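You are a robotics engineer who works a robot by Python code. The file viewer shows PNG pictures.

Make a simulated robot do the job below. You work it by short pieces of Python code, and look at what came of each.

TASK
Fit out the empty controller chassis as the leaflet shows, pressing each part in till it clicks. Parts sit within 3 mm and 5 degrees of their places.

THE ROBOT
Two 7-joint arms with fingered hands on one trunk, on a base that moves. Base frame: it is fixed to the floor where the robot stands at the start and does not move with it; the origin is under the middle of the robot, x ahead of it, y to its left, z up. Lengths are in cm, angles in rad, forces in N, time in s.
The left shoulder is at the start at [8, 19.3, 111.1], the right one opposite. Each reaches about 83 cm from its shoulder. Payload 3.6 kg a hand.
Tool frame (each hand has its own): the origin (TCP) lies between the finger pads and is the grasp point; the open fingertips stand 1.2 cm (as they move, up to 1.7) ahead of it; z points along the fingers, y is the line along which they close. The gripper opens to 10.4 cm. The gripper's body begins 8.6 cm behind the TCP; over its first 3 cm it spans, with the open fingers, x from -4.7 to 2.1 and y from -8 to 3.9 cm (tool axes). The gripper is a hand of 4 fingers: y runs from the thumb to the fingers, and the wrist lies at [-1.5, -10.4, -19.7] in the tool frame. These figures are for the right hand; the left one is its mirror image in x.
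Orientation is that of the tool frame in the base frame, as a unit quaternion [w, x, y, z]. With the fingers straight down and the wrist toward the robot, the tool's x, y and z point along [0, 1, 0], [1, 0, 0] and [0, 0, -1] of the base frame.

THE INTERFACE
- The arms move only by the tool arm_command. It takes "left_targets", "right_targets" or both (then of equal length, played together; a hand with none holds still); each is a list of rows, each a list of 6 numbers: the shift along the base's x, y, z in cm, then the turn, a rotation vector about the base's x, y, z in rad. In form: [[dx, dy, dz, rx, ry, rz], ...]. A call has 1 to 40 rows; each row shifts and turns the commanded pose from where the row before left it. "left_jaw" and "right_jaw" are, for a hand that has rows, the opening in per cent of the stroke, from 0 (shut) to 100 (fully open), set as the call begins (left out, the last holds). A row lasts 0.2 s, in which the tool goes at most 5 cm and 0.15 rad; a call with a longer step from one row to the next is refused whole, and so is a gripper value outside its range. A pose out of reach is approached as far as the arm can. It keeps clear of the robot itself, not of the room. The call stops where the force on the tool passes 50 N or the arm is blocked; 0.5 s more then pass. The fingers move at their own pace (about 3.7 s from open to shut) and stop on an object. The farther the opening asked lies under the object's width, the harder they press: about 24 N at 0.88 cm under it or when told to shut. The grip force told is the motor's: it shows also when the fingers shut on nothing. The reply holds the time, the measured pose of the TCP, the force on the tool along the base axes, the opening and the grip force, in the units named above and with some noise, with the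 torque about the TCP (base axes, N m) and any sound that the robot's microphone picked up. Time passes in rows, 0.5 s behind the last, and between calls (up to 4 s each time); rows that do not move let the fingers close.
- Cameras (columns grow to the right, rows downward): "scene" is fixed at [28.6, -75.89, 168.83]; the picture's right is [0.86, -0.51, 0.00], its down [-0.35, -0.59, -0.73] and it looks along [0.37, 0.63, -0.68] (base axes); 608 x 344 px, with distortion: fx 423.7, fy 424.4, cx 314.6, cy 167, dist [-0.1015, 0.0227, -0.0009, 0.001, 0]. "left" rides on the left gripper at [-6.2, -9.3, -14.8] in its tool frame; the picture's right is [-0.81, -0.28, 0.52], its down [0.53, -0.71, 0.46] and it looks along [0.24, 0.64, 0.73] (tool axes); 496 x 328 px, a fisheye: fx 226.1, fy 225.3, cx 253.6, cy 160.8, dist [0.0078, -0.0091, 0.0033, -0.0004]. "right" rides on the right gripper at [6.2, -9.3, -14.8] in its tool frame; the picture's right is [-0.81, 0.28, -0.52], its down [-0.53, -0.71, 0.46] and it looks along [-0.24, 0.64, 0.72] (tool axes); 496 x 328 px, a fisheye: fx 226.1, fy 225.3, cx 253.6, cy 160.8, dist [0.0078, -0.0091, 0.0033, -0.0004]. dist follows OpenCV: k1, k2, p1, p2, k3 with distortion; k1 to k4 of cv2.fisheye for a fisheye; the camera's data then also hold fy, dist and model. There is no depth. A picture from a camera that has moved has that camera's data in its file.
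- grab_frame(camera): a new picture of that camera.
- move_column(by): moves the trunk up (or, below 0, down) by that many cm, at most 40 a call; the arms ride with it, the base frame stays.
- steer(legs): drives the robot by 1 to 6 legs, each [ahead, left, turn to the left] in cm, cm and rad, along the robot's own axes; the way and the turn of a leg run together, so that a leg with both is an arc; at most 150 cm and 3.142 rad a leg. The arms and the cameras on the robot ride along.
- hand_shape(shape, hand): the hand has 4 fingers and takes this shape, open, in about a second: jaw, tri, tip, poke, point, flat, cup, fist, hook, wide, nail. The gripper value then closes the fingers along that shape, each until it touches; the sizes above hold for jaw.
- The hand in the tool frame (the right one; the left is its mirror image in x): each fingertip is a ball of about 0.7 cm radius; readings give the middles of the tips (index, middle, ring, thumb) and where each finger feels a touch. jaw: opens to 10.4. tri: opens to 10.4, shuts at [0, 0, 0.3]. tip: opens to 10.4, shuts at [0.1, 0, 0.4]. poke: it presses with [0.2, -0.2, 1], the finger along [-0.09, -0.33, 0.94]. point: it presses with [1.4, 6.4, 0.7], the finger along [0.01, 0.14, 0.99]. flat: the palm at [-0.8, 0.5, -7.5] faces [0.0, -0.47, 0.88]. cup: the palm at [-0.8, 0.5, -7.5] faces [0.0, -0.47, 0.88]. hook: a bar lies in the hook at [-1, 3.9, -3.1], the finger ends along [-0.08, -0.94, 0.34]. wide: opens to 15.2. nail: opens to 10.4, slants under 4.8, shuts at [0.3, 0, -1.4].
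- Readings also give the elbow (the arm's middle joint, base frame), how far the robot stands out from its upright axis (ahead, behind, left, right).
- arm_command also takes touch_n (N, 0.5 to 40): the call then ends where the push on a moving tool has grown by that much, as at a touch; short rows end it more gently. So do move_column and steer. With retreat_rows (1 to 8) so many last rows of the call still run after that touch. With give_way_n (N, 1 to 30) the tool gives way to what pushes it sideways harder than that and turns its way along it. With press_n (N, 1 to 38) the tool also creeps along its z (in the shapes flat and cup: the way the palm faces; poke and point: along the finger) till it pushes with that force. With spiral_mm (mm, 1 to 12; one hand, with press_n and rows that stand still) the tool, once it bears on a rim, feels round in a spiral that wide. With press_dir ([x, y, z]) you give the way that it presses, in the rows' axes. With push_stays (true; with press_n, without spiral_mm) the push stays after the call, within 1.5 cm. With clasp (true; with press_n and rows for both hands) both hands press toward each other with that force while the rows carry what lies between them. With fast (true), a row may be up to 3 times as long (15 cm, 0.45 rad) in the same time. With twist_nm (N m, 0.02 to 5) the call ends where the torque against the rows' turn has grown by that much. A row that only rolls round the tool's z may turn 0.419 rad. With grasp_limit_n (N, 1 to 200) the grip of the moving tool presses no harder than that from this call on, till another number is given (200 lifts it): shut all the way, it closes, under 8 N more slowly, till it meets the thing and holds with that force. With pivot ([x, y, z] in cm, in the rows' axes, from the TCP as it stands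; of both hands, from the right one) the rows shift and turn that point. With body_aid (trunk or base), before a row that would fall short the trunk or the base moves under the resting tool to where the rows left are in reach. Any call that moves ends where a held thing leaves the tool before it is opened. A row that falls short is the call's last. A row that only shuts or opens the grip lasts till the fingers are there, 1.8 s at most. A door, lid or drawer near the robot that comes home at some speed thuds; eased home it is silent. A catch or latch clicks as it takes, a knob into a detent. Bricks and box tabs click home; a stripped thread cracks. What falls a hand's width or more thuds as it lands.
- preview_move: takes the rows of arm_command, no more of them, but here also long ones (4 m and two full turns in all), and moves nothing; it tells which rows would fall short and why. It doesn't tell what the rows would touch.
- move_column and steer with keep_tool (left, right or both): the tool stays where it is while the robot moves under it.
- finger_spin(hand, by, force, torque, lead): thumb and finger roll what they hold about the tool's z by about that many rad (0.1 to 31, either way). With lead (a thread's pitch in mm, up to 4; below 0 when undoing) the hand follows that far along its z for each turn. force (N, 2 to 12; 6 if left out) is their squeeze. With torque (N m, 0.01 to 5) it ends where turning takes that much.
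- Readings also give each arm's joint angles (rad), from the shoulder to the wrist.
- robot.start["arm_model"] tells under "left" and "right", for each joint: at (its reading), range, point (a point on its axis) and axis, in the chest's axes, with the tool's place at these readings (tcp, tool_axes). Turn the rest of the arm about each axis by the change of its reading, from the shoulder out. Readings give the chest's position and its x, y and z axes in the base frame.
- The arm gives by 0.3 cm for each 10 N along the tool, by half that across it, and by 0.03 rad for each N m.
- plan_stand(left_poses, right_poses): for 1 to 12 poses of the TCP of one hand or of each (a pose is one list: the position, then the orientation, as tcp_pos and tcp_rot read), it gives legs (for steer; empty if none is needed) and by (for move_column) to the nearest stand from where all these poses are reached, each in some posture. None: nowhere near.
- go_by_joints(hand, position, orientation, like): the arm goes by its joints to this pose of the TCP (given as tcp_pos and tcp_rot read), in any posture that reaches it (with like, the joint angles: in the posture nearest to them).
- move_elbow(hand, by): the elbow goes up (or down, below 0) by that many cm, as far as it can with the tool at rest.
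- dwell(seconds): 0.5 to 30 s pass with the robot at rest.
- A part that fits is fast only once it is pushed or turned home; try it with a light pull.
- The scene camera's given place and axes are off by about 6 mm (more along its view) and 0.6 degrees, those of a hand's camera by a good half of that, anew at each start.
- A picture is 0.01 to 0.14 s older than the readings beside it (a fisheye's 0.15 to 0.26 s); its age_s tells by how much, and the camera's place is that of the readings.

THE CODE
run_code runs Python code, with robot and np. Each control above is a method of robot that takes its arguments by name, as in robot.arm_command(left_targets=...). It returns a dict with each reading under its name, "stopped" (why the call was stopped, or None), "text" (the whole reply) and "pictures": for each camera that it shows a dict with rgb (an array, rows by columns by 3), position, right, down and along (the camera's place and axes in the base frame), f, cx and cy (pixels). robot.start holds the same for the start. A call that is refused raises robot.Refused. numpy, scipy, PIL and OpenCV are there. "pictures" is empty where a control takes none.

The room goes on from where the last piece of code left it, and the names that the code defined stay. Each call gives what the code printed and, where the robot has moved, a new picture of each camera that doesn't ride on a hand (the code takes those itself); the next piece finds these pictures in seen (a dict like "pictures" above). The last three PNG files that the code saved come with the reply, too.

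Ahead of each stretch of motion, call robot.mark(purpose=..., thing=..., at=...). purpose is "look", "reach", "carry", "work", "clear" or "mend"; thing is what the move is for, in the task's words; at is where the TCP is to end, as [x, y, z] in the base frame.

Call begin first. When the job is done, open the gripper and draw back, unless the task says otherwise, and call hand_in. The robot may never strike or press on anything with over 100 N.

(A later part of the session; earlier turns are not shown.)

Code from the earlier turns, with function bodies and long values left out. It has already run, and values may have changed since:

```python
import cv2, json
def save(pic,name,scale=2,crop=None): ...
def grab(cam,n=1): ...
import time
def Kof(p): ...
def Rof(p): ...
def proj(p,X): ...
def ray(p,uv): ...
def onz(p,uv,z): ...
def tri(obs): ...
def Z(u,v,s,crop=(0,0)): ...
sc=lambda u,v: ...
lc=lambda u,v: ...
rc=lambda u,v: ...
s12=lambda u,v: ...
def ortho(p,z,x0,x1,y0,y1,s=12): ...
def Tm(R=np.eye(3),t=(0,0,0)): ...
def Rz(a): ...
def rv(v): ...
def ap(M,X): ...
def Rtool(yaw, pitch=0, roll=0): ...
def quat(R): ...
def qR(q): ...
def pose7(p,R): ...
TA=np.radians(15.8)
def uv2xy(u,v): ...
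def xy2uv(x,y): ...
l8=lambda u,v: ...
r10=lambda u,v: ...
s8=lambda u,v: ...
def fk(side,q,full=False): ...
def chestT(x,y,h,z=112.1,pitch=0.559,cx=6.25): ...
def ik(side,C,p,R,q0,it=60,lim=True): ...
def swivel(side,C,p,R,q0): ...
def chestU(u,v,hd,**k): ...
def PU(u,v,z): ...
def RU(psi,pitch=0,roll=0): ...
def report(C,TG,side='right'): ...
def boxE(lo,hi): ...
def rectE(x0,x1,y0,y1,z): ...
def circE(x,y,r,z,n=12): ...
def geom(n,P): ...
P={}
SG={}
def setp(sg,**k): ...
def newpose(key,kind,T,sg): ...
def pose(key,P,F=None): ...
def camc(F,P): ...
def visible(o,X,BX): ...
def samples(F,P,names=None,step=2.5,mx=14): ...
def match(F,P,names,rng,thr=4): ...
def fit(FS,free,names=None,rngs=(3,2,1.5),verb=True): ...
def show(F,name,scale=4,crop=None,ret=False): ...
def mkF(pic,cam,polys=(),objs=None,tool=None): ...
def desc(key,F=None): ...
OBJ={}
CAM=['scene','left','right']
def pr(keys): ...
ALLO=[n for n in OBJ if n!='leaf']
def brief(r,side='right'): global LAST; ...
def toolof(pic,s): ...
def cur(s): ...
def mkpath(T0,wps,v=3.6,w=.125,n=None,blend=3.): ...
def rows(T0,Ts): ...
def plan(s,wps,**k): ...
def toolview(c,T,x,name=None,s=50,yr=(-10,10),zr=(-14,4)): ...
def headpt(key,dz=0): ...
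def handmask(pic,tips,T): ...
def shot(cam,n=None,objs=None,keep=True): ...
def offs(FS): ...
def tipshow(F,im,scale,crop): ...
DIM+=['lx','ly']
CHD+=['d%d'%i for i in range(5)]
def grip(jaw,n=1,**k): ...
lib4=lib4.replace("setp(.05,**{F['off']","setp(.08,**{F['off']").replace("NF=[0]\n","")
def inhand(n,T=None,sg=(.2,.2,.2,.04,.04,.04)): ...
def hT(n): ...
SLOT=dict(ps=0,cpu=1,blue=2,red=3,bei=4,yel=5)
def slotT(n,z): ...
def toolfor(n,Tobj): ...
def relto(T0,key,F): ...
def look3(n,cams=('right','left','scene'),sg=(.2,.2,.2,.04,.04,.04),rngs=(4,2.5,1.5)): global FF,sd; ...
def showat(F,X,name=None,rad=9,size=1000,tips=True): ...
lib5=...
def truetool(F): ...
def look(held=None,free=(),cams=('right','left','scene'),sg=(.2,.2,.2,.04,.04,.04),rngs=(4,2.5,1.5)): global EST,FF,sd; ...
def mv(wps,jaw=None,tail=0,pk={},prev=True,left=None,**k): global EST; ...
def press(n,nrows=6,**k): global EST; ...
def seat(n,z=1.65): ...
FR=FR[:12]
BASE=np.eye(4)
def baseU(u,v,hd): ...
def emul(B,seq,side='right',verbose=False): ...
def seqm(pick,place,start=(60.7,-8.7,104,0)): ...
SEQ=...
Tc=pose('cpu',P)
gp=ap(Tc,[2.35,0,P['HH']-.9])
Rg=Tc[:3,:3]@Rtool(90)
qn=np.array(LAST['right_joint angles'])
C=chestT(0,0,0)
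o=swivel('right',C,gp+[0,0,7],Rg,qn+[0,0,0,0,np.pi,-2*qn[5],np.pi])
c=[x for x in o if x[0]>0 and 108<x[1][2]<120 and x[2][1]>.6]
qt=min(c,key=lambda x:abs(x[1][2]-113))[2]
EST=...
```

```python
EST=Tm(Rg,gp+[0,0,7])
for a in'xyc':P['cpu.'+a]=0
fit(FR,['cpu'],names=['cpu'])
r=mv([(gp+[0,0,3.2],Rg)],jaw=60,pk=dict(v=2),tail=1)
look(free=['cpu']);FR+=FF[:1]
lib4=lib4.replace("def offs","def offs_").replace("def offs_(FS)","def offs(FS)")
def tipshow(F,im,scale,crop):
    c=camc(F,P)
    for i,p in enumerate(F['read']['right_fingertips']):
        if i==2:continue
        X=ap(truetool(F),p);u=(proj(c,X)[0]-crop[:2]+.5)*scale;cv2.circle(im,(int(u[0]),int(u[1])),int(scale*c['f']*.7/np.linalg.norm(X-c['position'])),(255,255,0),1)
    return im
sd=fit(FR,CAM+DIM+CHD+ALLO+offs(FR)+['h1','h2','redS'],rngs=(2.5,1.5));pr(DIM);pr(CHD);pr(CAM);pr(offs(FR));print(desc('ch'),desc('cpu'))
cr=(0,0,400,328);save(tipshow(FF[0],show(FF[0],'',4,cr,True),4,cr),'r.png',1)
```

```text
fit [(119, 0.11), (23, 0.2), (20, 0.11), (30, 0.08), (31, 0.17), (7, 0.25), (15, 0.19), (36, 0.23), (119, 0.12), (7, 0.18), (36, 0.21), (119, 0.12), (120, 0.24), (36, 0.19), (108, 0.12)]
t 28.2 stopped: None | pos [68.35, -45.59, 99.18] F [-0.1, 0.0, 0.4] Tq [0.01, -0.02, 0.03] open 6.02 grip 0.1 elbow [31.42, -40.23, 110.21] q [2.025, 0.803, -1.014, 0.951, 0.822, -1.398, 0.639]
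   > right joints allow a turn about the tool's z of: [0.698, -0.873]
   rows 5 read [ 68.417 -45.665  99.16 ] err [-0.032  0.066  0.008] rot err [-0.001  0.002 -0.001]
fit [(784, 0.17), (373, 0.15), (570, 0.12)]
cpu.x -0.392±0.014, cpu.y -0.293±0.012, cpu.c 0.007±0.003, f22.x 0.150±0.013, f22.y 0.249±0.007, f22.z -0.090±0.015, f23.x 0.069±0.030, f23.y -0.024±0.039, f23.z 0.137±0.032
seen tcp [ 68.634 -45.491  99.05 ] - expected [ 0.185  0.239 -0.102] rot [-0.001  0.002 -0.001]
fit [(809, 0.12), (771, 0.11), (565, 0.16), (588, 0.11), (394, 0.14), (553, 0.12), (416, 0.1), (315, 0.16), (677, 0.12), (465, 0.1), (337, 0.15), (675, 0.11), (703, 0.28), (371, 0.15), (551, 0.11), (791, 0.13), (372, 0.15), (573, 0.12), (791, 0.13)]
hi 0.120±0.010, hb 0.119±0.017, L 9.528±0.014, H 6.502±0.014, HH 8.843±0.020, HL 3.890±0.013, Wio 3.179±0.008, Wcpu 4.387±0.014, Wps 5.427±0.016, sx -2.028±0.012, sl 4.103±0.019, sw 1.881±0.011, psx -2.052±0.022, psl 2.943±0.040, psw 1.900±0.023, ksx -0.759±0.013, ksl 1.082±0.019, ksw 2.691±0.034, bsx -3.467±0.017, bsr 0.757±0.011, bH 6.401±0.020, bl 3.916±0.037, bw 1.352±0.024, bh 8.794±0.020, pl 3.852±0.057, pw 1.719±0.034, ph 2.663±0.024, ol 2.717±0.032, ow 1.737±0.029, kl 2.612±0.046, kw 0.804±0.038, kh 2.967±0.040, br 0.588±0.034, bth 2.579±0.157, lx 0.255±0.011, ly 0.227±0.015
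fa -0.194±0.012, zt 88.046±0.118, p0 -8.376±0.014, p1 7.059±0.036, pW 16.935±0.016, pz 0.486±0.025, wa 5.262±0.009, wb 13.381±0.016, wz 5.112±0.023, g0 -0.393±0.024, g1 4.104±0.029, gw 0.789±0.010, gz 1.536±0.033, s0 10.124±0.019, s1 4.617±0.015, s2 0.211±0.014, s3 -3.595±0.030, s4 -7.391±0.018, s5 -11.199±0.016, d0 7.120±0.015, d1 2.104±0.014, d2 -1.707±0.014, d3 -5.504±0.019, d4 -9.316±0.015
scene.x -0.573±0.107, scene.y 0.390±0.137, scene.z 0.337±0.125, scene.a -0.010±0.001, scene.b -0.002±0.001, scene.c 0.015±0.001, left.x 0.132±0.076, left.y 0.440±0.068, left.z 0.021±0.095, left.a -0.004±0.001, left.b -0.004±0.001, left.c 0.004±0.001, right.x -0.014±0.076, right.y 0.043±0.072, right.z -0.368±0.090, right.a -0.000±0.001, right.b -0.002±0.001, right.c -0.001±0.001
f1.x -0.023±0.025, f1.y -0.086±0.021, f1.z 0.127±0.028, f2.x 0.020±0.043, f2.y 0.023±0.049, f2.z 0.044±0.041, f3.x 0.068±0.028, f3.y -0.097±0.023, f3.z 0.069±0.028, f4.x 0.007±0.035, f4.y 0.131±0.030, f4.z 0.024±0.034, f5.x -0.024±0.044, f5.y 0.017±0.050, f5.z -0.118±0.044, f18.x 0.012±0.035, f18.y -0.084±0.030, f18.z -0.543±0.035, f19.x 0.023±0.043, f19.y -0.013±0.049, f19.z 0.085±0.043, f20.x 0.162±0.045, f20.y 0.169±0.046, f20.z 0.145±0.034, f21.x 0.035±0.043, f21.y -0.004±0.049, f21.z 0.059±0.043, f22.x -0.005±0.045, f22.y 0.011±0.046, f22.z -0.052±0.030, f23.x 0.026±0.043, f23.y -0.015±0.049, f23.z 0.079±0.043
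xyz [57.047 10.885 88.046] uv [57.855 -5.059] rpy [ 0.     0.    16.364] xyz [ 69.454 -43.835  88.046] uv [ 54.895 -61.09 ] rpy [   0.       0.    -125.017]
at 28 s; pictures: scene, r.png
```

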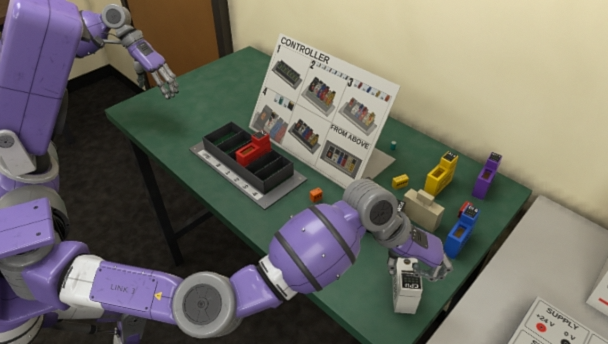

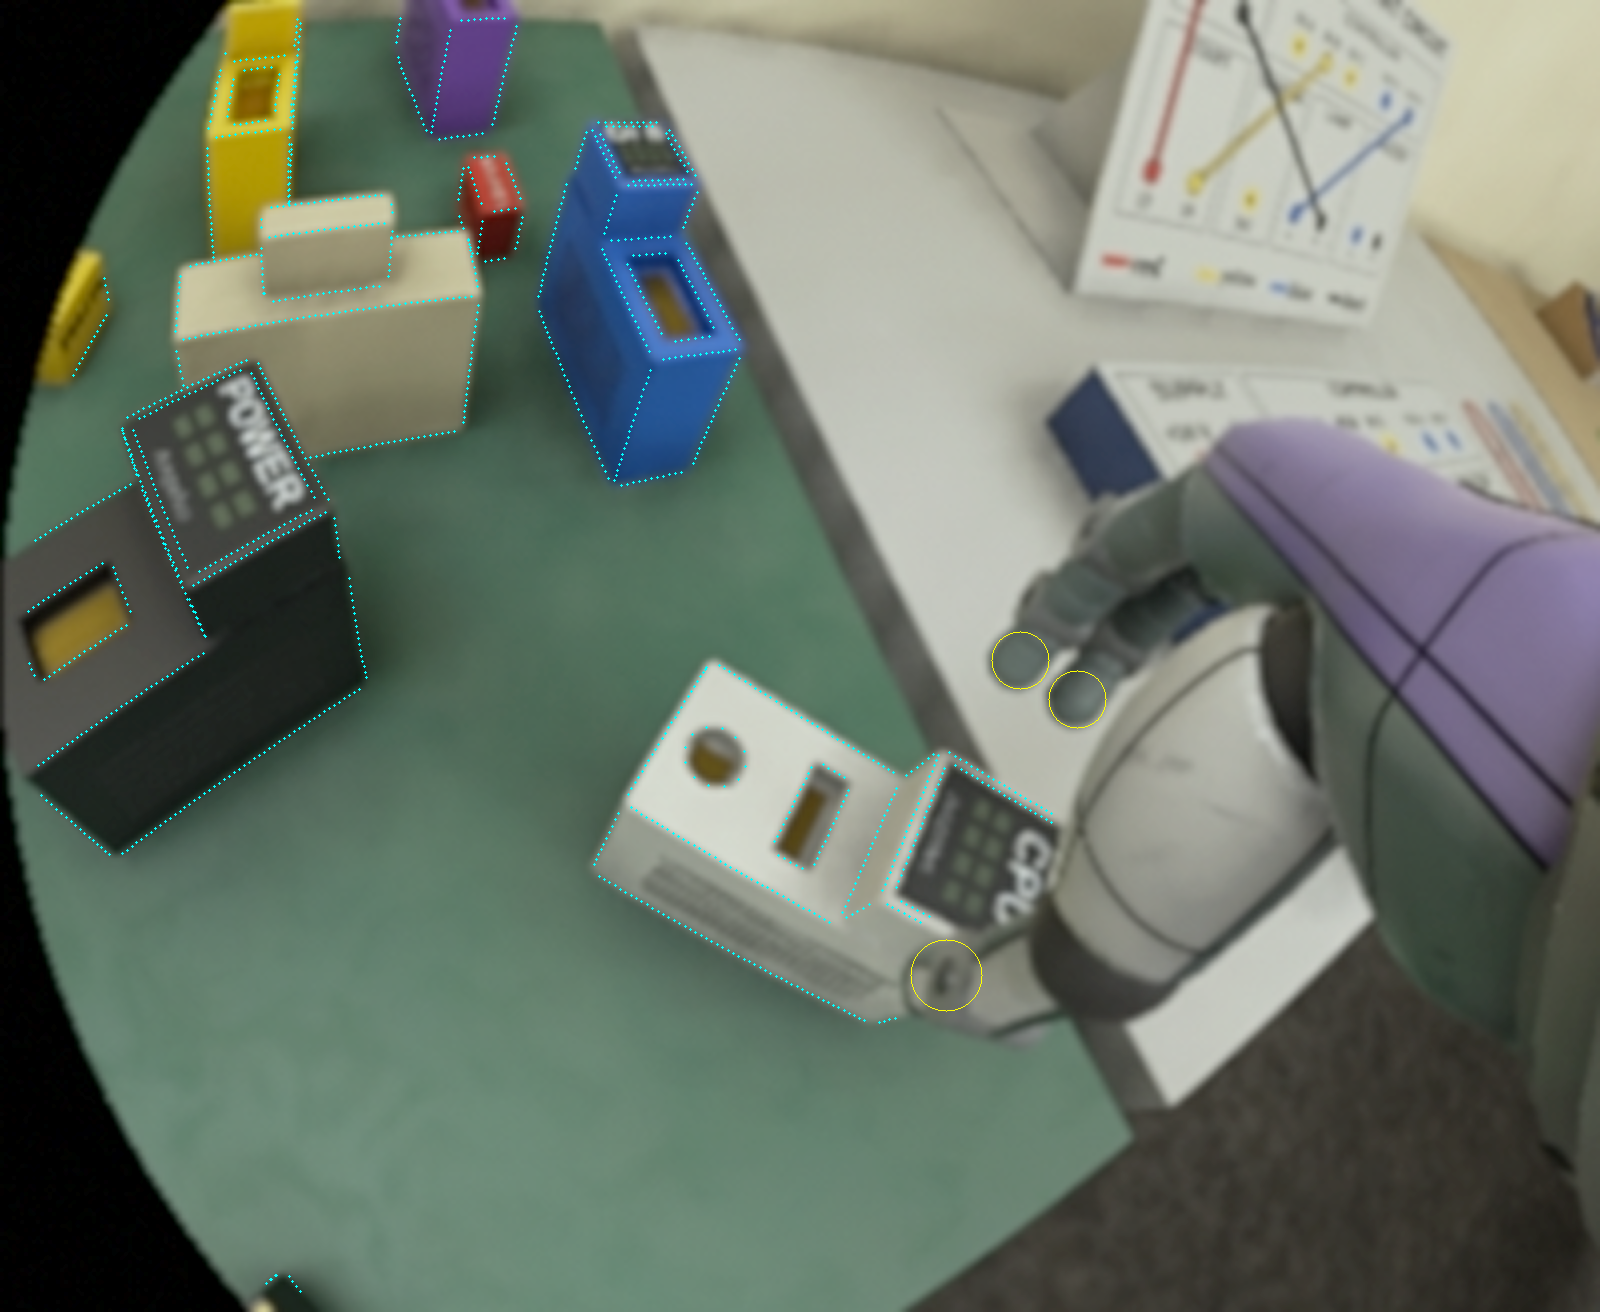

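```python
lib5=lib5.replace("FF=[shot(c) for c in cams]","FF=[shot(c,keep=False) for c in cams]");exec(lib5)
FR=[F for i,F in enumerate(FR) if i in(0,1,2,3,4,5,6,9,11,15)]
for o in('f18','f4'):
    for a in'xyz':SG[o+'.'+a]=.6 if a=='z' else .12
sd=fit(FR,CAM+DIM+CHD+ALLO+offs(FR)+['h1','h2','redS'],rngs=(1.5,1.5));pr(['zt']+CAM);pr(offs(FR));print(desc('ch'),desc('cpu'))
EST=truetool(FF[0])
Tc=pose('cpu',P);gp=ap(Tc,[2.35,0,P['HH']-.9]);Rg=Tc[:3,:3]@Rtool(90);print(gp,EST[:3,3])
r=mv([(gp+[0,0,2],Rg),(gp,Rg)],pk=dict(v=1.2,blend=.5),touch_n=6)
assert not r['stopped']
grip(0);inhand('cpu',np.linalg.inv(EST)@Tc)
k=look('cpu',cams=('right','scene'));print(relto(Tc,k,FF[0])[1])
ST1=baseU(14,-22,10)
p,R=toolfor('cpu',slotT('cpu',12.5));Th=np.linalg.inv(ST1)@Tm(R,p);print(Th[:3,3])
Ts=mkpath(EST,[(EST[:3,3]+[-3,0,12],None),(Th[:3,3],Th[:3,:3])]);print(len(Ts),robot.preview_move(right_targets=rows(EST,Ts))['text'])
for st in[(14,-22,10)]:
    for k,s in SEQ.items():print('  ',k,emul(baseU(*st),s if k!='cpu' else s[:1]+s[5:]))
```

```text
fit [(808, 0.11), (774, 0.1), (567, 0.15), (583, 0.11), (394, 0.16), (555, 0.11), (411, 0.08), (460, 0.08), (676, 0.1), (781, 0.12)]
zt 88.011±0.122, scene.x -0.355±0.141, scene.y 0.220±0.170, scene.z 0.303±0.147, scene.a -0.008±0.001, scene.b -0.001±0.001, scene.c 0.016±0.001, left.x 0.148±0.091, left.y 0.442±0.084, left.z 0.154±0.106, left.a -0.004±0.001, left.b -0.004±0.001, left.c 0.007±0.001, right.x 0.060±0.086, right.y -0.064±0.085, right.z -0.344±0.097, right.a -0.001±0.001, right.b -0.003±0.001, right.c 0.001±0.001
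f1.x -0.003±0.029, f1.y -0.054±0.027, f1.z 0.041±0.034, f2.x 0.052±0.069, f2.y -0.007±0.071, f2.z 0.070±0.059, f3.x 0.088±0.032, f3.y -0.069±0.028, f3.z -0.015±0.034, f4.x 0.005±0.046, f4.y 0.111±0.042, f4.z -0.137±0.049, f18.x 0.007±0.047, f18.y -0.103±0.042, f18.z -0.730±0.049, f22.x 0.104±0.058, f22.y 0.094±0.059, f22.z -0.090±0.038
xyz [57.135 10.852 88.011] uv [57.931 -5.115] rpy [ 0.     0.    16.452] xyz [ 69.663 -43.855  88.011] uv [ 55.09  -61.166] rpy [   0.       0.    -124.933]
[ 68.318 -45.782  95.987] [ 68.588 -45.646  99.05 ]
t 30.1 stopped: None | pos [68.27, -45.87, 96.07] F [-1.2, -0.1, -0.4] Tq [0.01, 0.0, -0.01] open 6.02 grip 0.1 elbow [30.88, -40.38, 108.89] q [1.95, 0.831, -1.002, 0.995, 0.822, -1.351, 0.674]
   > right joints allow a turn about the tool's z of: [0.873, -0.873]
   rows 5 read [ 68.268 -45.825  96.053] err [-0.05  -0.043  0.067] rot err [ 0.006 -0.     0.002]
t 31.8 stopped: None | pos [68.27, -45.85, 96.02] F [0.9, 0.8, 0.1] Tq [0.04, 0.05, 0.02] open 3.5 grip 23.9 elbow [30.88, -40.38, 108.89] q [1.95, 0.831, -1.002, 0.995, 0.822, -1.351, 0.674]
   > left_mean force: [0.08, 0.19, -0.05]
   > right_mean force: [0.01, -0.07, -0.04]
   > right_touch: [[0.88, 2.13, 0.49], [-0.73, 2.02, 0.37], -, [-0.01, -2.1, 0.21]]
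   > right joints allow a turn about the tool's z of: [0.873, -0.873]
   tips [[0.81, 2.49, 0.41], [-0.9, 2.52, 0.42], [-2.55, -0.69, -5.99], [0.03, -2.54, 0.27]]
fit [(696, 0.14), (570, 0.11)]
h9.x 0.043±0.030, h9.y 0.068±0.020, h9.z 0.040±0.035, h9.a 0.005±0.003, h9.b -0.003±0.005, h9.c -0.004±0.003, f24.x 0.031±0.014, f24.y 0.004±0.006, f24.z -0.001±0.014
seen tcp [ 68.292 -45.757  95.986] - expected [-0.026  0.025 -0.   ] rot [0.007 0.001 0.002]
rel xyz [-0.002 -0.008  0.051] rpy [ 0.032  0.136 -0.107]
[ 49.239  13.157 108.441]
22 every row is in reach
right fingertips at the last pose, as now bent (base frame): [[48.7, 15.6, 108.2], [50.2, 15.4, 108.2], [51.4, 12.0, 114.6], [48.6, 10.5, 108.3]]
   cpu OK
   ps OK
   blue OK
   bei OK
   yel OK
at 32 s; pictures: scene
```

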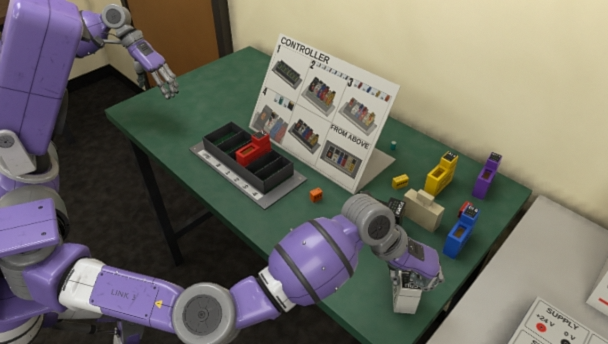

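```python
robot.mark(purpose='carry',thing='white CPU module',at=list(map(float,toolfor('cpu',slotT('cpu',1.65))[0])))
r=mv([(EST[:3,3]+[-1,0,7],None),(EST[:3,3]+[-5,8,12.5],Rz(.3)@EST[:3,:3]),(Th[:3,3],Th[:3,:3])],pk=dict(v=3.8,w=.13))
assert not r['stopped']
def leg(B0,B1):
    D=np.linalg.inv(B0)@B1;th=np.arctan2(D[1,0],D[0,0])
    V=np.eye(2) if abs(th)<1e-4 else np.array([[np.sin(th),np.cos(th)-1],[1-np.cos(th),np.sin(th)]])/th
    return [*map(float,np.linalg.solve(V,D[:2,3])),float(th)]
def baseread(r):
    ax=np.array(r['chest axes']);h=np.arctan2(-ax[1][0],ax[1][1]);c=np.array(r['chest position'])-Rz(h)@[6.25,0,0];return Tm(Rz(h),[c[0],c[1],0])
def drive(B1,**k):
    global BASE,EST
    r=brief(robot.steer(legs=[leg(BASE,B1)],**k));BASE=baseread(r);T=cur('right');EST=Tm(T[:3,:3],(T[:3,3]+r['right_tcp_pos'])/2)
    print('base',r['robot x, y, heading'],BASE[:2,3],'wanted',B1[:2,3],np.arctan2(B1[1,0],B1[0,0]),'tcp uv',xy2uv(*EST[:2,3]),'left',r['left_tcp_pos']);return r
print(leg(BASE,ST1));r=drive(ST1)
```

```text
t 36.5 stopped: None | pos [49.2, 12.94, 108.57] F [0.2, -0.2, -2.3] Tq [0.03, -0.05, 0.01] open 3.43 grip 23.9 elbow [39.38, -19.92, 112.85] q [2.128, 0.099, -0.977, 1.412, 1.543, -1.511, -0.108]
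   > right_touch: [[0.78, 1.91, 0.4], [-0.77, 2.02, 0.47], -, [-0.06, -2.18, 0.36]]
   > right joints allow a turn about the tool's z of: [2.443, -1.047]
   rows 21 read [ 49.211  12.957 108.628] err [-0.028 -0.199  0.188] rot err [ 0.007 -0.003 -0.001]
[15.223406011558303, -21.444239084512656, 0.450294947014537]
t 39.3 stopped: None | pos [58.2, 15.47, 108.63] F [-0.2, 0.3, -1.9] Tq [0.01, -0.03, -0.01] open 3.33 grip 24.4 elbow [63.22, -18.56, 112.54] q [2.126, 0.103, -0.976, 1.415, 1.541, -1.51, -0.106]
   > right_touch: [[0.9, 2.09, 0.39], [-0.8, 2.12, 0.4], -, [-0.08, -2.2, 0.33]]
base [19.33, -17.33, 0.444] [ 19.495 -17.384] wanted [ 19.461 -17.357] 0.450294947014537 tcp uv [60.217 -0.857] left [39.5, 35.38, 101.91]
at 39 s; pictures: scene
```

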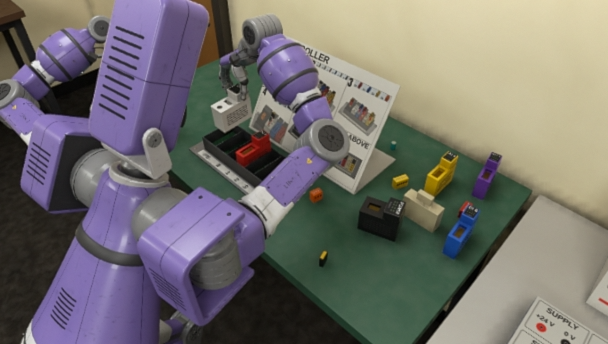

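```python
lib4=lib4.replace("caps=[(el,wr,7),","CH=lambda v:np.array(LAST['chest position'])+np.array(v)@np.array(LAST['chest axes']);caps=[(CH([0,0,18]),CH([0,0,32]),10),(CH([0,-22,0]),CH([0,22,0]),12),(el,wr,7),");exec(lib4)
def nearonly(FS,keep):
    pass
r=mv([toolfor('cpu',slotT('cpu',10.5)),toolfor('cpu',slotT('cpu',6.5))],pk=dict(v=2,blend=1),tail=1)
def check(n,cams=('right','left','scene'),z=7,size=800,**k):
    key=look(n,cams=cams,**k);print(relto(slotT(n,0),key,FF[0])[1])
    for F in FF:showat(F,slotT(n,z)[:3,3],size=size)
check('cpu',rngs=(5,3,2,1.5))
```

```text
t 40.7 stopped: None | pos [58.08, 15.83, 102.33] F [0.8, -0.2, -2.1] Tq [0.03, -0.04, -0.01] open 3.31 grip 24.3 elbow [63.75, -19.28, 108.84] q [2.004, 0.126, -1.031, 1.492, 1.464, -1.443, -0.117]
   > right_touch: [[0.87, 2.09, 0.38], [-0.85, 2.03, 0.32], -, [0.16, -2.1, 0.24]]
   > right joints allow a turn about the tool's z of: [2.443, -1.222]
   rows 6 read [ 58.043  15.922 102.333] err [-0.023  0.003 -0.108] rot err [-0.    -0.001  0.004]
fit [(482, 0.2), (336, 0.21), (625, 0.12)]
h10.x 0.270±0.024, h10.y 0.025±0.023, h10.z 0.050±0.031, h10.a 0.002±0.003, h10.b -0.053±0.004, h10.c -0.038±0.004, f25.x 0.049±0.008, f25.y -0.091±0.007, f25.z 0.141±0.027, f26.x -0.024±0.032, f26.y -0.068±0.027, f26.z -0.077±0.034
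seen tcp [ 58.055  15.922 102.477] - expected [-0.011  0.004  0.037] rot [-0.    -0.001  0.004]
rel xyz [0.265 0.019 6.585] rpy [ 0.176 -3.053 -1.971]
at 41 s; pictures: scene, right.png, left.png, scene.png
```

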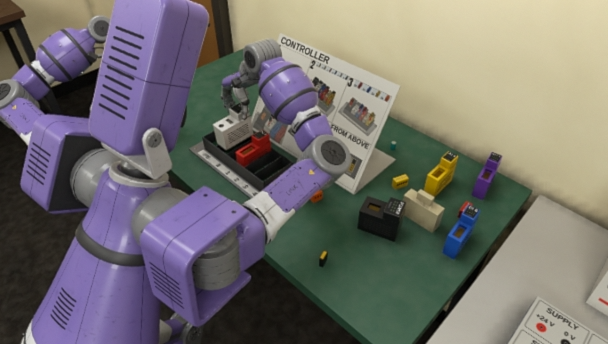

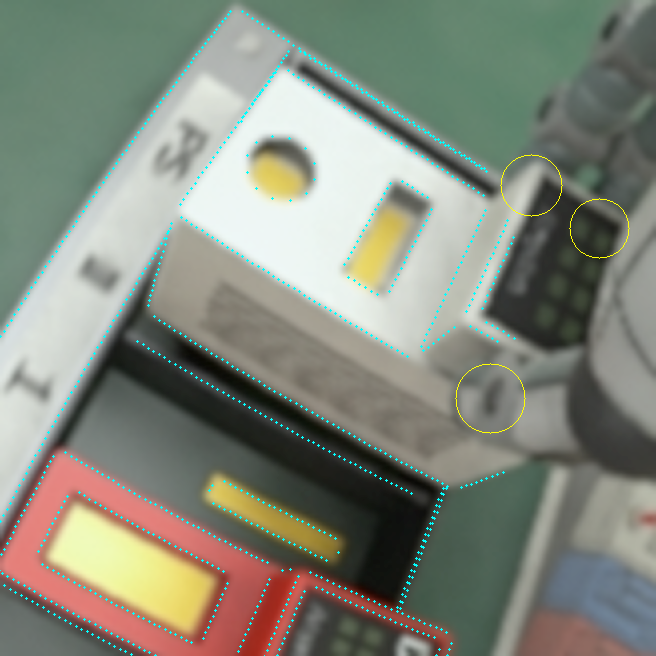

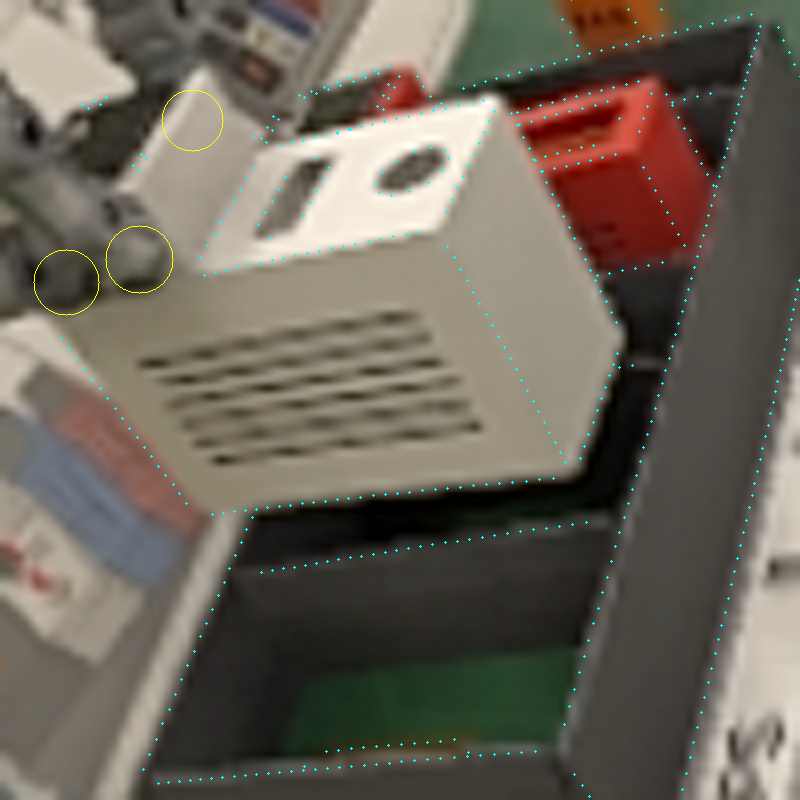

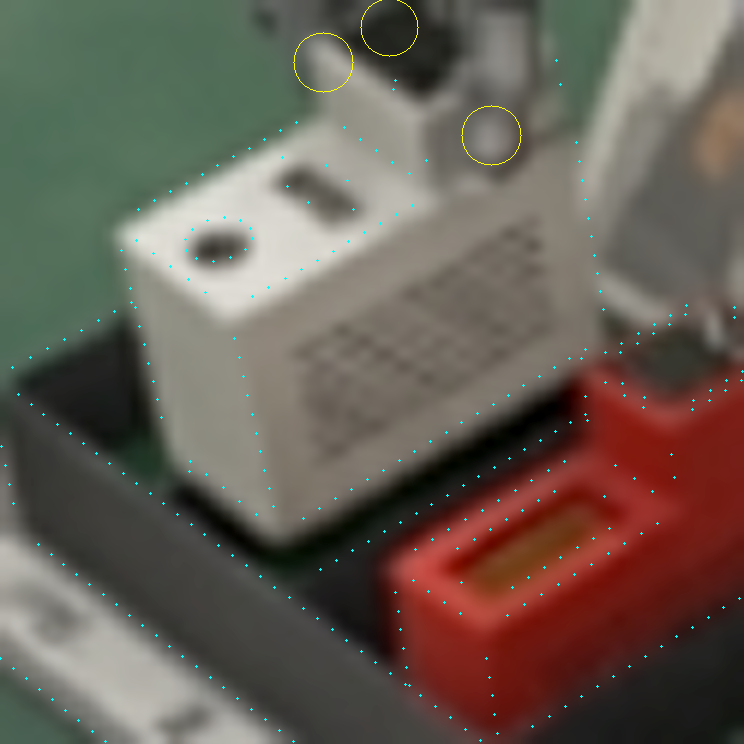

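```python
def glob(rngs=(2,1.5),v=True):
    global sd,EST
    keys=sorted({k for F in FR for n,k in F['objs'].items() if n!='leaf'})
    sd=fit(FR,CAM+DIM+CHD+keys+offs(FR),rngs=rngs)
    if v:pr(DIM);pr(CHD);pr(CAM);pr(offs(FR));print(desc('ch'))
    EST=truetool(FF[0])
FR+=FF;t=time.time();glob((2.5,1.5,1.5));print(time.time()-t)
print(relto(slotT('cpu',0),OBJ['cpu'],FF[0])[1],relto(slotT('red',0),'redS',FF[0])[1])
for F in FF:showat(F,slotT('cpu',7)[:3,3],size=900)
```

```text
fit [(807, 0.11), (778, 0.1), (568, 0.15), (585, 0.1), (394, 0.16), (560, 0.12), (410, 0.08), (457, 0.08), (674, 0.11), (784, 0.13), (477, 0.1), (337, 0.18), (626, 0.12)]
hi 0.115±0.009, hb 0.092±0.021, L 9.521±0.017, H 6.521±0.016, HH 8.884±0.023, HL 3.891±0.017, Wio 3.183±0.009, Wcpu 4.373±0.015, Wps 5.424±0.020, sx -2.028±0.012, sl 4.100±0.017, sw 1.891±0.011, psx -2.044±0.030, psl 2.935±0.053, psw 1.904±0.031, ksx -0.767±0.014, ksl 1.079±0.019, ksw 2.675±0.034, bsx -3.463±0.019, bsr 0.756±0.011, bH 6.393±0.026, bl 3.922±0.050, bw 1.346±0.037, bh 8.788±0.026, pl 3.892±0.068, pw 1.689±0.046, ph 2.674±0.026, ol 2.720±0.033, ow 1.738±0.029, kl 2.616±0.055, kw 0.795±0.038, kh 3.011±0.040, br 0.594±0.043, bth 2.582±0.180, lx 0.235±0.011, ly 0.241±0.011
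fa -0.189±0.012, zt 87.975±0.106, p0 -8.355±0.015, p1 7.059±0.041, pW 16.912±0.018, pz 0.501±0.030, wa 5.249±0.010, wb 13.374±0.017, wz 5.134±0.026, g0 -0.389±0.023, g1 4.099±0.029, gw 0.789±0.009, gz 1.537±0.033, s0 10.111±0.021, s1 4.614±0.016, s2 0.216±0.014, s3 -3.592±0.031, s4 -7.374±0.016, s5 -11.180±0.017, d0 7.116±0.017, d1 2.108±0.015, d2 -1.696±0.015, d3 -5.495±0.017, d4 -9.296±0.016
scene.x -0.349±0.125, scene.y 0.297±0.148, scene.z 0.366±0.130, scene.a -0.009±0.001, scene.b -0.000±0.001, scene.c 0.015±0.001, left.x 0.166±0.073, left.y 0.478±0.066, left.z 0.152±0.088, left.a -0.004±0.001, left.b -0.003±0.001, left.c 0.006±0.001, right.x 0.032±0.067, right.y -0.043±0.063, right.z -0.352±0.080, right.a -0.000±0.001, right.b -0.002±0.001, right.c 0.001±0.001
f1.x 0.001±0.028, f1.y -0.054±0.025, f1.z 0.023±0.031, f2.x 0.038±0.055, f2.y -0.001±0.060, f2.z 0.051±0.052, f3.x 0.090±0.030, f3.y -0.070±0.027, f3.z -0.028±0.032, f4.x 0.019±0.038, f4.y 0.131±0.035, f4.z -0.132±0.042, f18.x 0.023±0.037, f18.y -0.086±0.035, f18.z -0.723±0.042, f22.x 0.075±0.050, f22.y 0.080±0.051, f22.z -0.127±0.035, f25.x 0.038±0.062, f25.y -0.036±0.061, f25.z 0.102±0.041, f26.x -0.026±0.047, f26.y -0.056±0.047, f26.z -0.087±0.044
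xyz [57.111 10.884 87.975] uv [57.917 -5.078] rpy [ 0.     0.    16.428]
30.180716037750244
rel xyz [ 0.254 -0.005  6.568] rpy [ 0.234 -2.903 -2.044] rel xyz [0.136 0.016 1.673] rpy [ 0.151 -0.626  0.218]
at 41 s; pictures: right.png, left.png, scene.png
```

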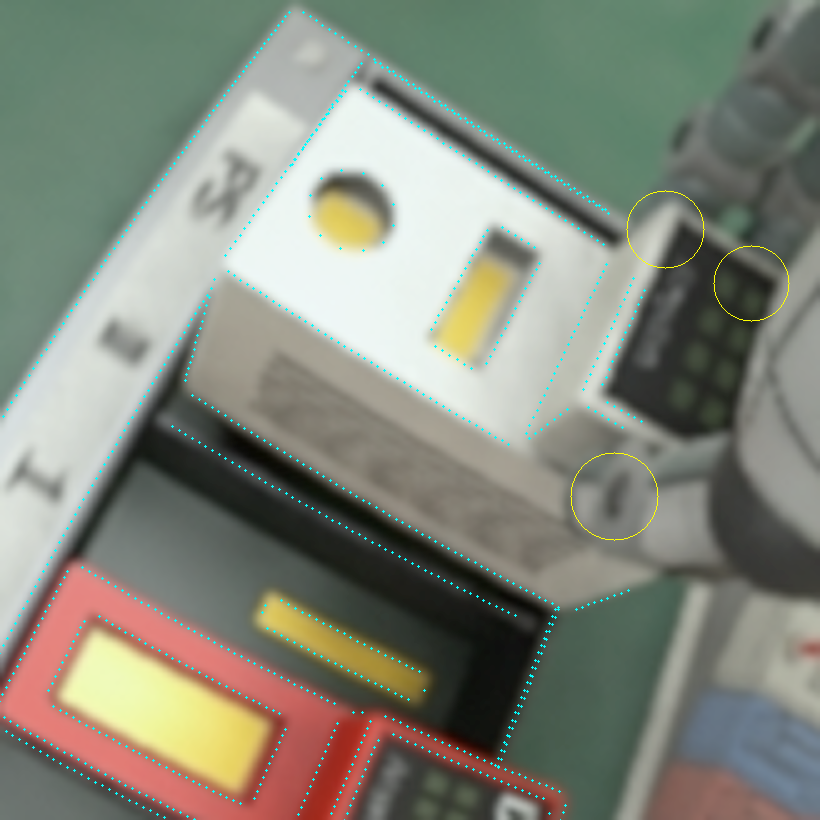

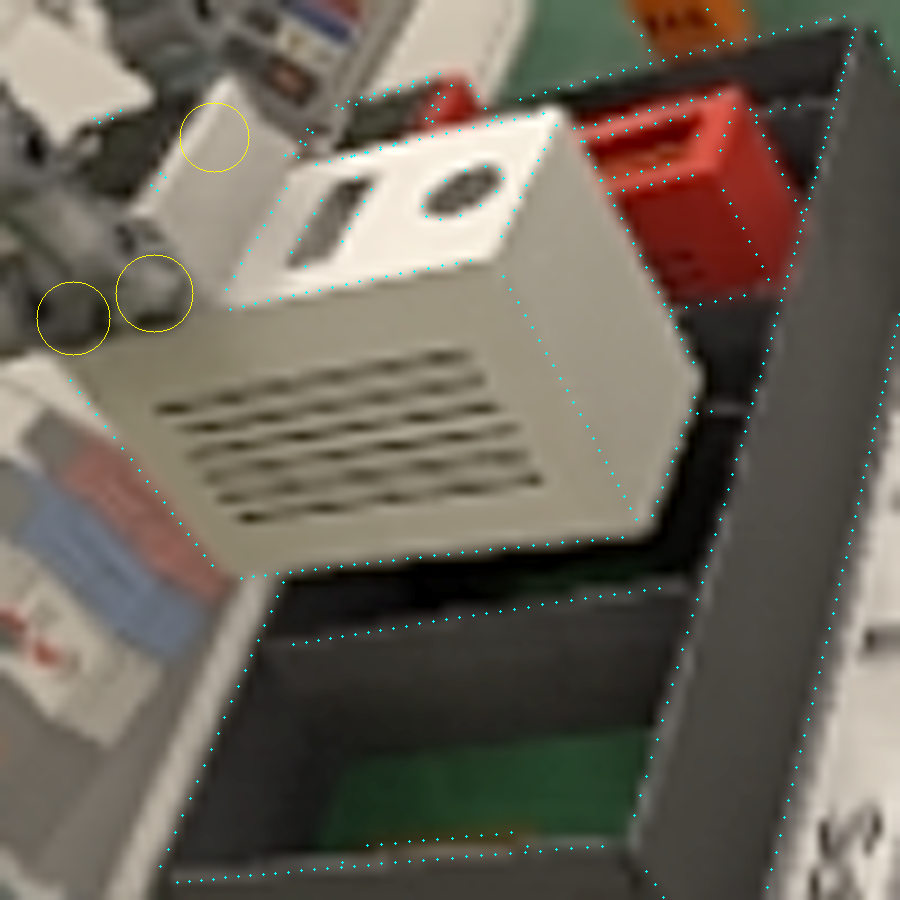

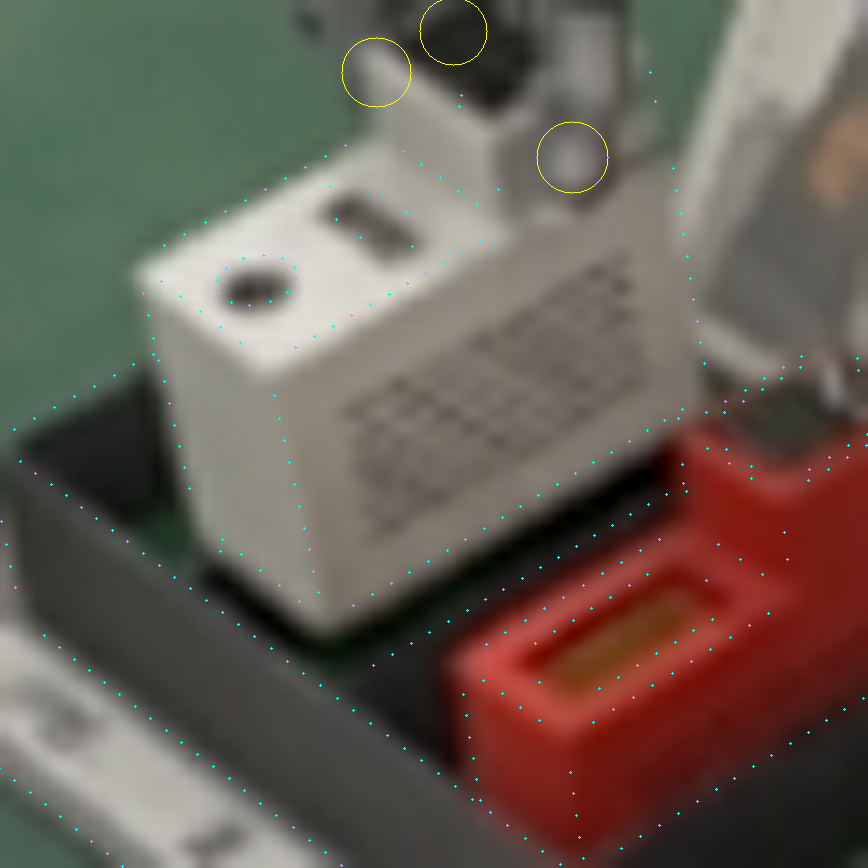

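```python
NAME=dict(ps='black POWER module',cpu='white CPU module',blue='blue DI module',bei='beige blank module',yel='yellow AI module',red='red DO module',op='orange plug',rp='red plug',yp='yellow plug',bp='blue plug',bat='battery',card='memory card')
def slotT(n,z): return pose('ch',P)@Tm(t=(0.04,P['s%d'%SLOT[n]],z))
def insert(n,touch=12):
    robot.mark(purpose='work',thing=NAME[n],at=list(map(float,toolfor(n,slotT(n,1.65))[0])))
    r=mv([toolfor(n,slotT(n,5.5)),toolfor(n,slotT(n,.5))],pk=dict(v=.45,blend=.2),touch_n=touch)
    check(n);return r
r=insert('cpu')
```

```text
t 44.3 stopped: stopped in row 15 (right hand): the force on the tool changed by as much as was asked; the commanded pose now lies on the row's line, as far along as the tool got | pos [58.21, 16.02, 97.63] F [-0.8, -1.9, 1.9] Tq [0.01, -0.05, -0.07] open 3.31 grip 23.9 elbow [63.43, -19.42, 105.63] q [1.908, 0.126, -1.052, 1.464, 1.456, -1.407, -0.195]
   > right_touch: [[0.82, 2.07, 0.36], [-0.89, 2.03, 0.38], -, [0.12, -2.18, 0.28]]
   > right joints allow a turn about the tool's z of: [2.443, -1.047]
   > heard: snap
   > stopped in row 15 (right hand): the force on the tool changed by as much as was asked; the commanded pose now lies on the row's line, as far along as the tool got
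   rows 16 read [58.107 16.021 97.636] err [-0.08  -0.115  1.381] rot err [-0.001 -0.002 -0.003]
fit [(431, 0.1), (307, 0.17), (609, 0.11)]
h11.x 0.082±0.035, h11.y -0.016±0.043, h11.z -0.056±0.028, h11.a 0.005±0.005, h11.b -0.007±0.005, h11.c 0.011±0.004, f27.x 0.154±0.006, f27.y 0.129±0.005, f27.z -0.145±0.018, f28.x -0.005±0.032, f28.y -0.008±0.028, f28.z -0.083±0.035
seen tcp [58.158 16.151 97.497] - expected [ 0.051  0.13  -0.139] rot [-0.  0. -0.]
rel xyz [0.07  0.006 1.683] rpy [ 0.206 -0.477  0.438]
at 44 s; pictures: scene, right.png, left.png, scene.png
```

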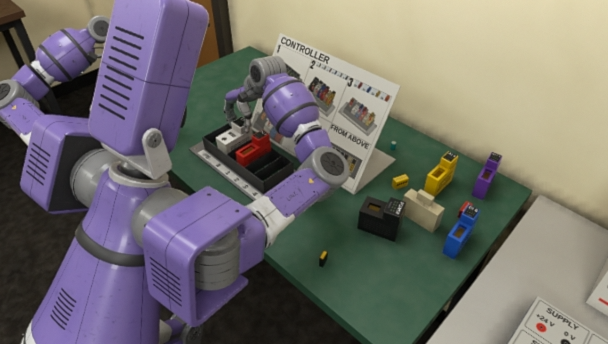

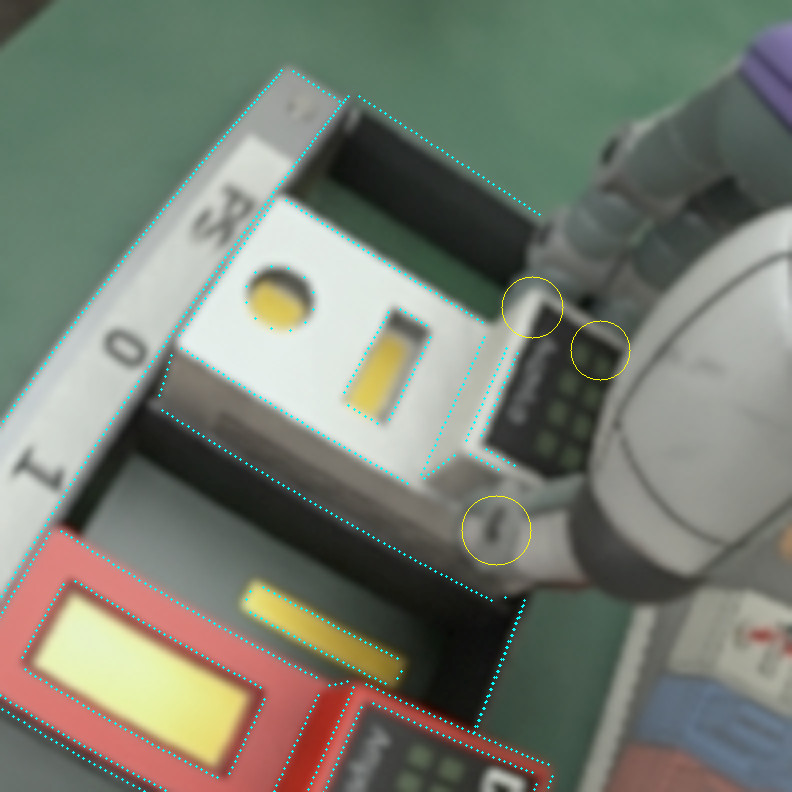

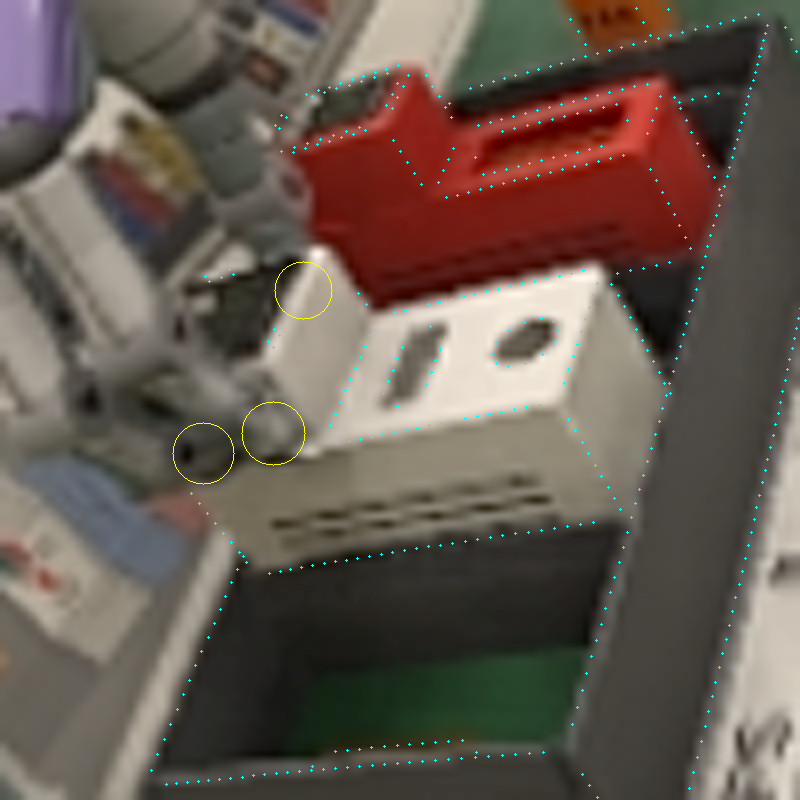

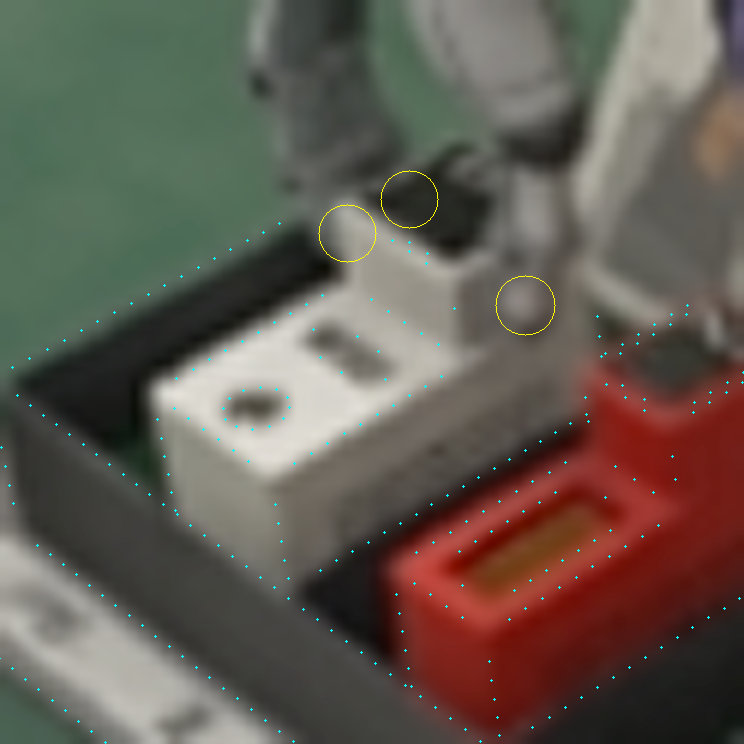

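```python
def pull(n,d=.55,need=-4.5):
    global EST
    E0=EST.copy();r=brief(robot.arm_command(right_targets=[[0,0,d/2,0,0,0]]*2+[[0.]*6]*2));T=cur('right');m=(T[:3,3]+r['right_tcp_pos'])/2
    print('   pull: rose',m[2]-E0[2,3],'force',r['right_mean force']);EST=Tm(t=(0,0,d))@E0
    return r['right_mean force'][2]<need
def release(n,jaw):
    robot.mark(purpose='clear',thing=NAME[n],at=list(map(float,EST[:3,3]+[0,0,6])));grip(jaw)
def gmod(n):
    T=pose(OBJ[n],P)
    if n=='bei':return ap(T,[-.5,0,P['bh']-.9]),T[:3,:3]@Rtool(90)
    return headpt(OBJ[n],-.85),T[:3,:3]@Rtool(0)
def reach(n,jaw=55,via=(),up=6,h=3.2,g=None):
    p,R=g or gmod(n);robot.mark(purpose='reach',thing=NAME[n],at=list(map(float,p)))
    r=mv([(EST[:3,3]+[0,0,up],None),*via,(p+[0,0,h+4],R),(p+[0,0,h],R)],jaw=jaw,tail=1,pk=dict(v=3.8,w=.13))
    assert not r['stopped']
    look(free=[n]);print(desc(OBJ[n]));cr=(0,0,400,328);save(tipshow(FF[0],show(FF[0],'',3,cr,True),3,cr),'r.png',1)
assert pull('cpu')
release('cpu',60);seat('cpu',1.68)
reach('ps')
```

```text
t 45.1 stopped: None | pos [58.14, 15.98, 97.78] F [-0.4, -1.7, -10.9] Tq [0.08, -0.04, -0.09] open 3.27 grip 24.0 elbow [63.47, -19.39, 105.68] q [1.909, 0.127, -1.051, 1.468, 1.457, -1.412, -0.19]
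   > left_mean force: [0.3, 0.73, -0.11]
   > right_mean force: [-1.66, -0.82, -10.8]
   > right_touch: [[0.88, 1.97, 0.42], [-0.91, 1.96, 0.42], -, [0.09, -2.2, 0.31]]
   > right joints allow a turn about the tool's z of: [2.443, -1.047]
   pull: rose 0.28541489149405663 force [-1.66, -0.82, -10.8]
t 47.7 stopped: None | pos [58.12, 15.98, 97.74] F [0.6, 0.7, 0.3] Tq [0.0, -0.01, 0.0] open 6.21 grip 0.1 elbow [63.44, -18.93, 105.54] q [1.908, 0.127, -1.051, 1.468, 1.454, -1.408, -0.192]
   > left_mean force: [-0.2, 0.05, 0.25]
   > right_mean force: [-0.3, -0.2, -0.72]
   > right joints allow a turn about the tool's z of: [2.443, -1.047]
   tips [[0.97, 3.79, 0.4], [-0.87, 3.85, 0.41], [-2.56, -0.65, -5.66], [-0.06, -4.0, 0.29]]
t 53.6 stopped: None | pos [77.47, -28.81, 99.09] F [-0.8, -0.2, 0.8] Tq [-0.01, 0.04, -0.01] open 5.69 grip 0.0 elbow [60.42, -48.46, 118.55] q [2.634, 1.082, -1.932, 1.995, 1.299, -1.963, 2.185]
   > right joints allow a turn about the tool's z of: [1.222, -4.712]
   rows 28 read [ 77.466 -28.874  99.108] err [ 0.099 -0.03  -0.101] rot err [ 0.001 -0.005  0.002]
fit [(841, 0.16), (351, 0.17), (466, 0.12)]
ps.x -0.513±0.015, ps.y 0.048±0.012, ps.c 0.002±0.003, f29.x 0.038±0.011, f29.y 0.190±0.010, f29.z 0.063±0.016, f30.x -0.017±0.032, f30.y -0.053±0.027, f30.z -0.027±0.030
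seen tcp [ 77.499 -28.747  99.189] - expected [ 0.132  0.096 -0.02 ] rot [ 0.001 -0.005  0.002]
xyz [ 75.787 -26.501  87.975] uv [ 65.708 -46.135] rpy [  0.      0.    -55.093]
at 54 s; pictures: scene, r.png
```

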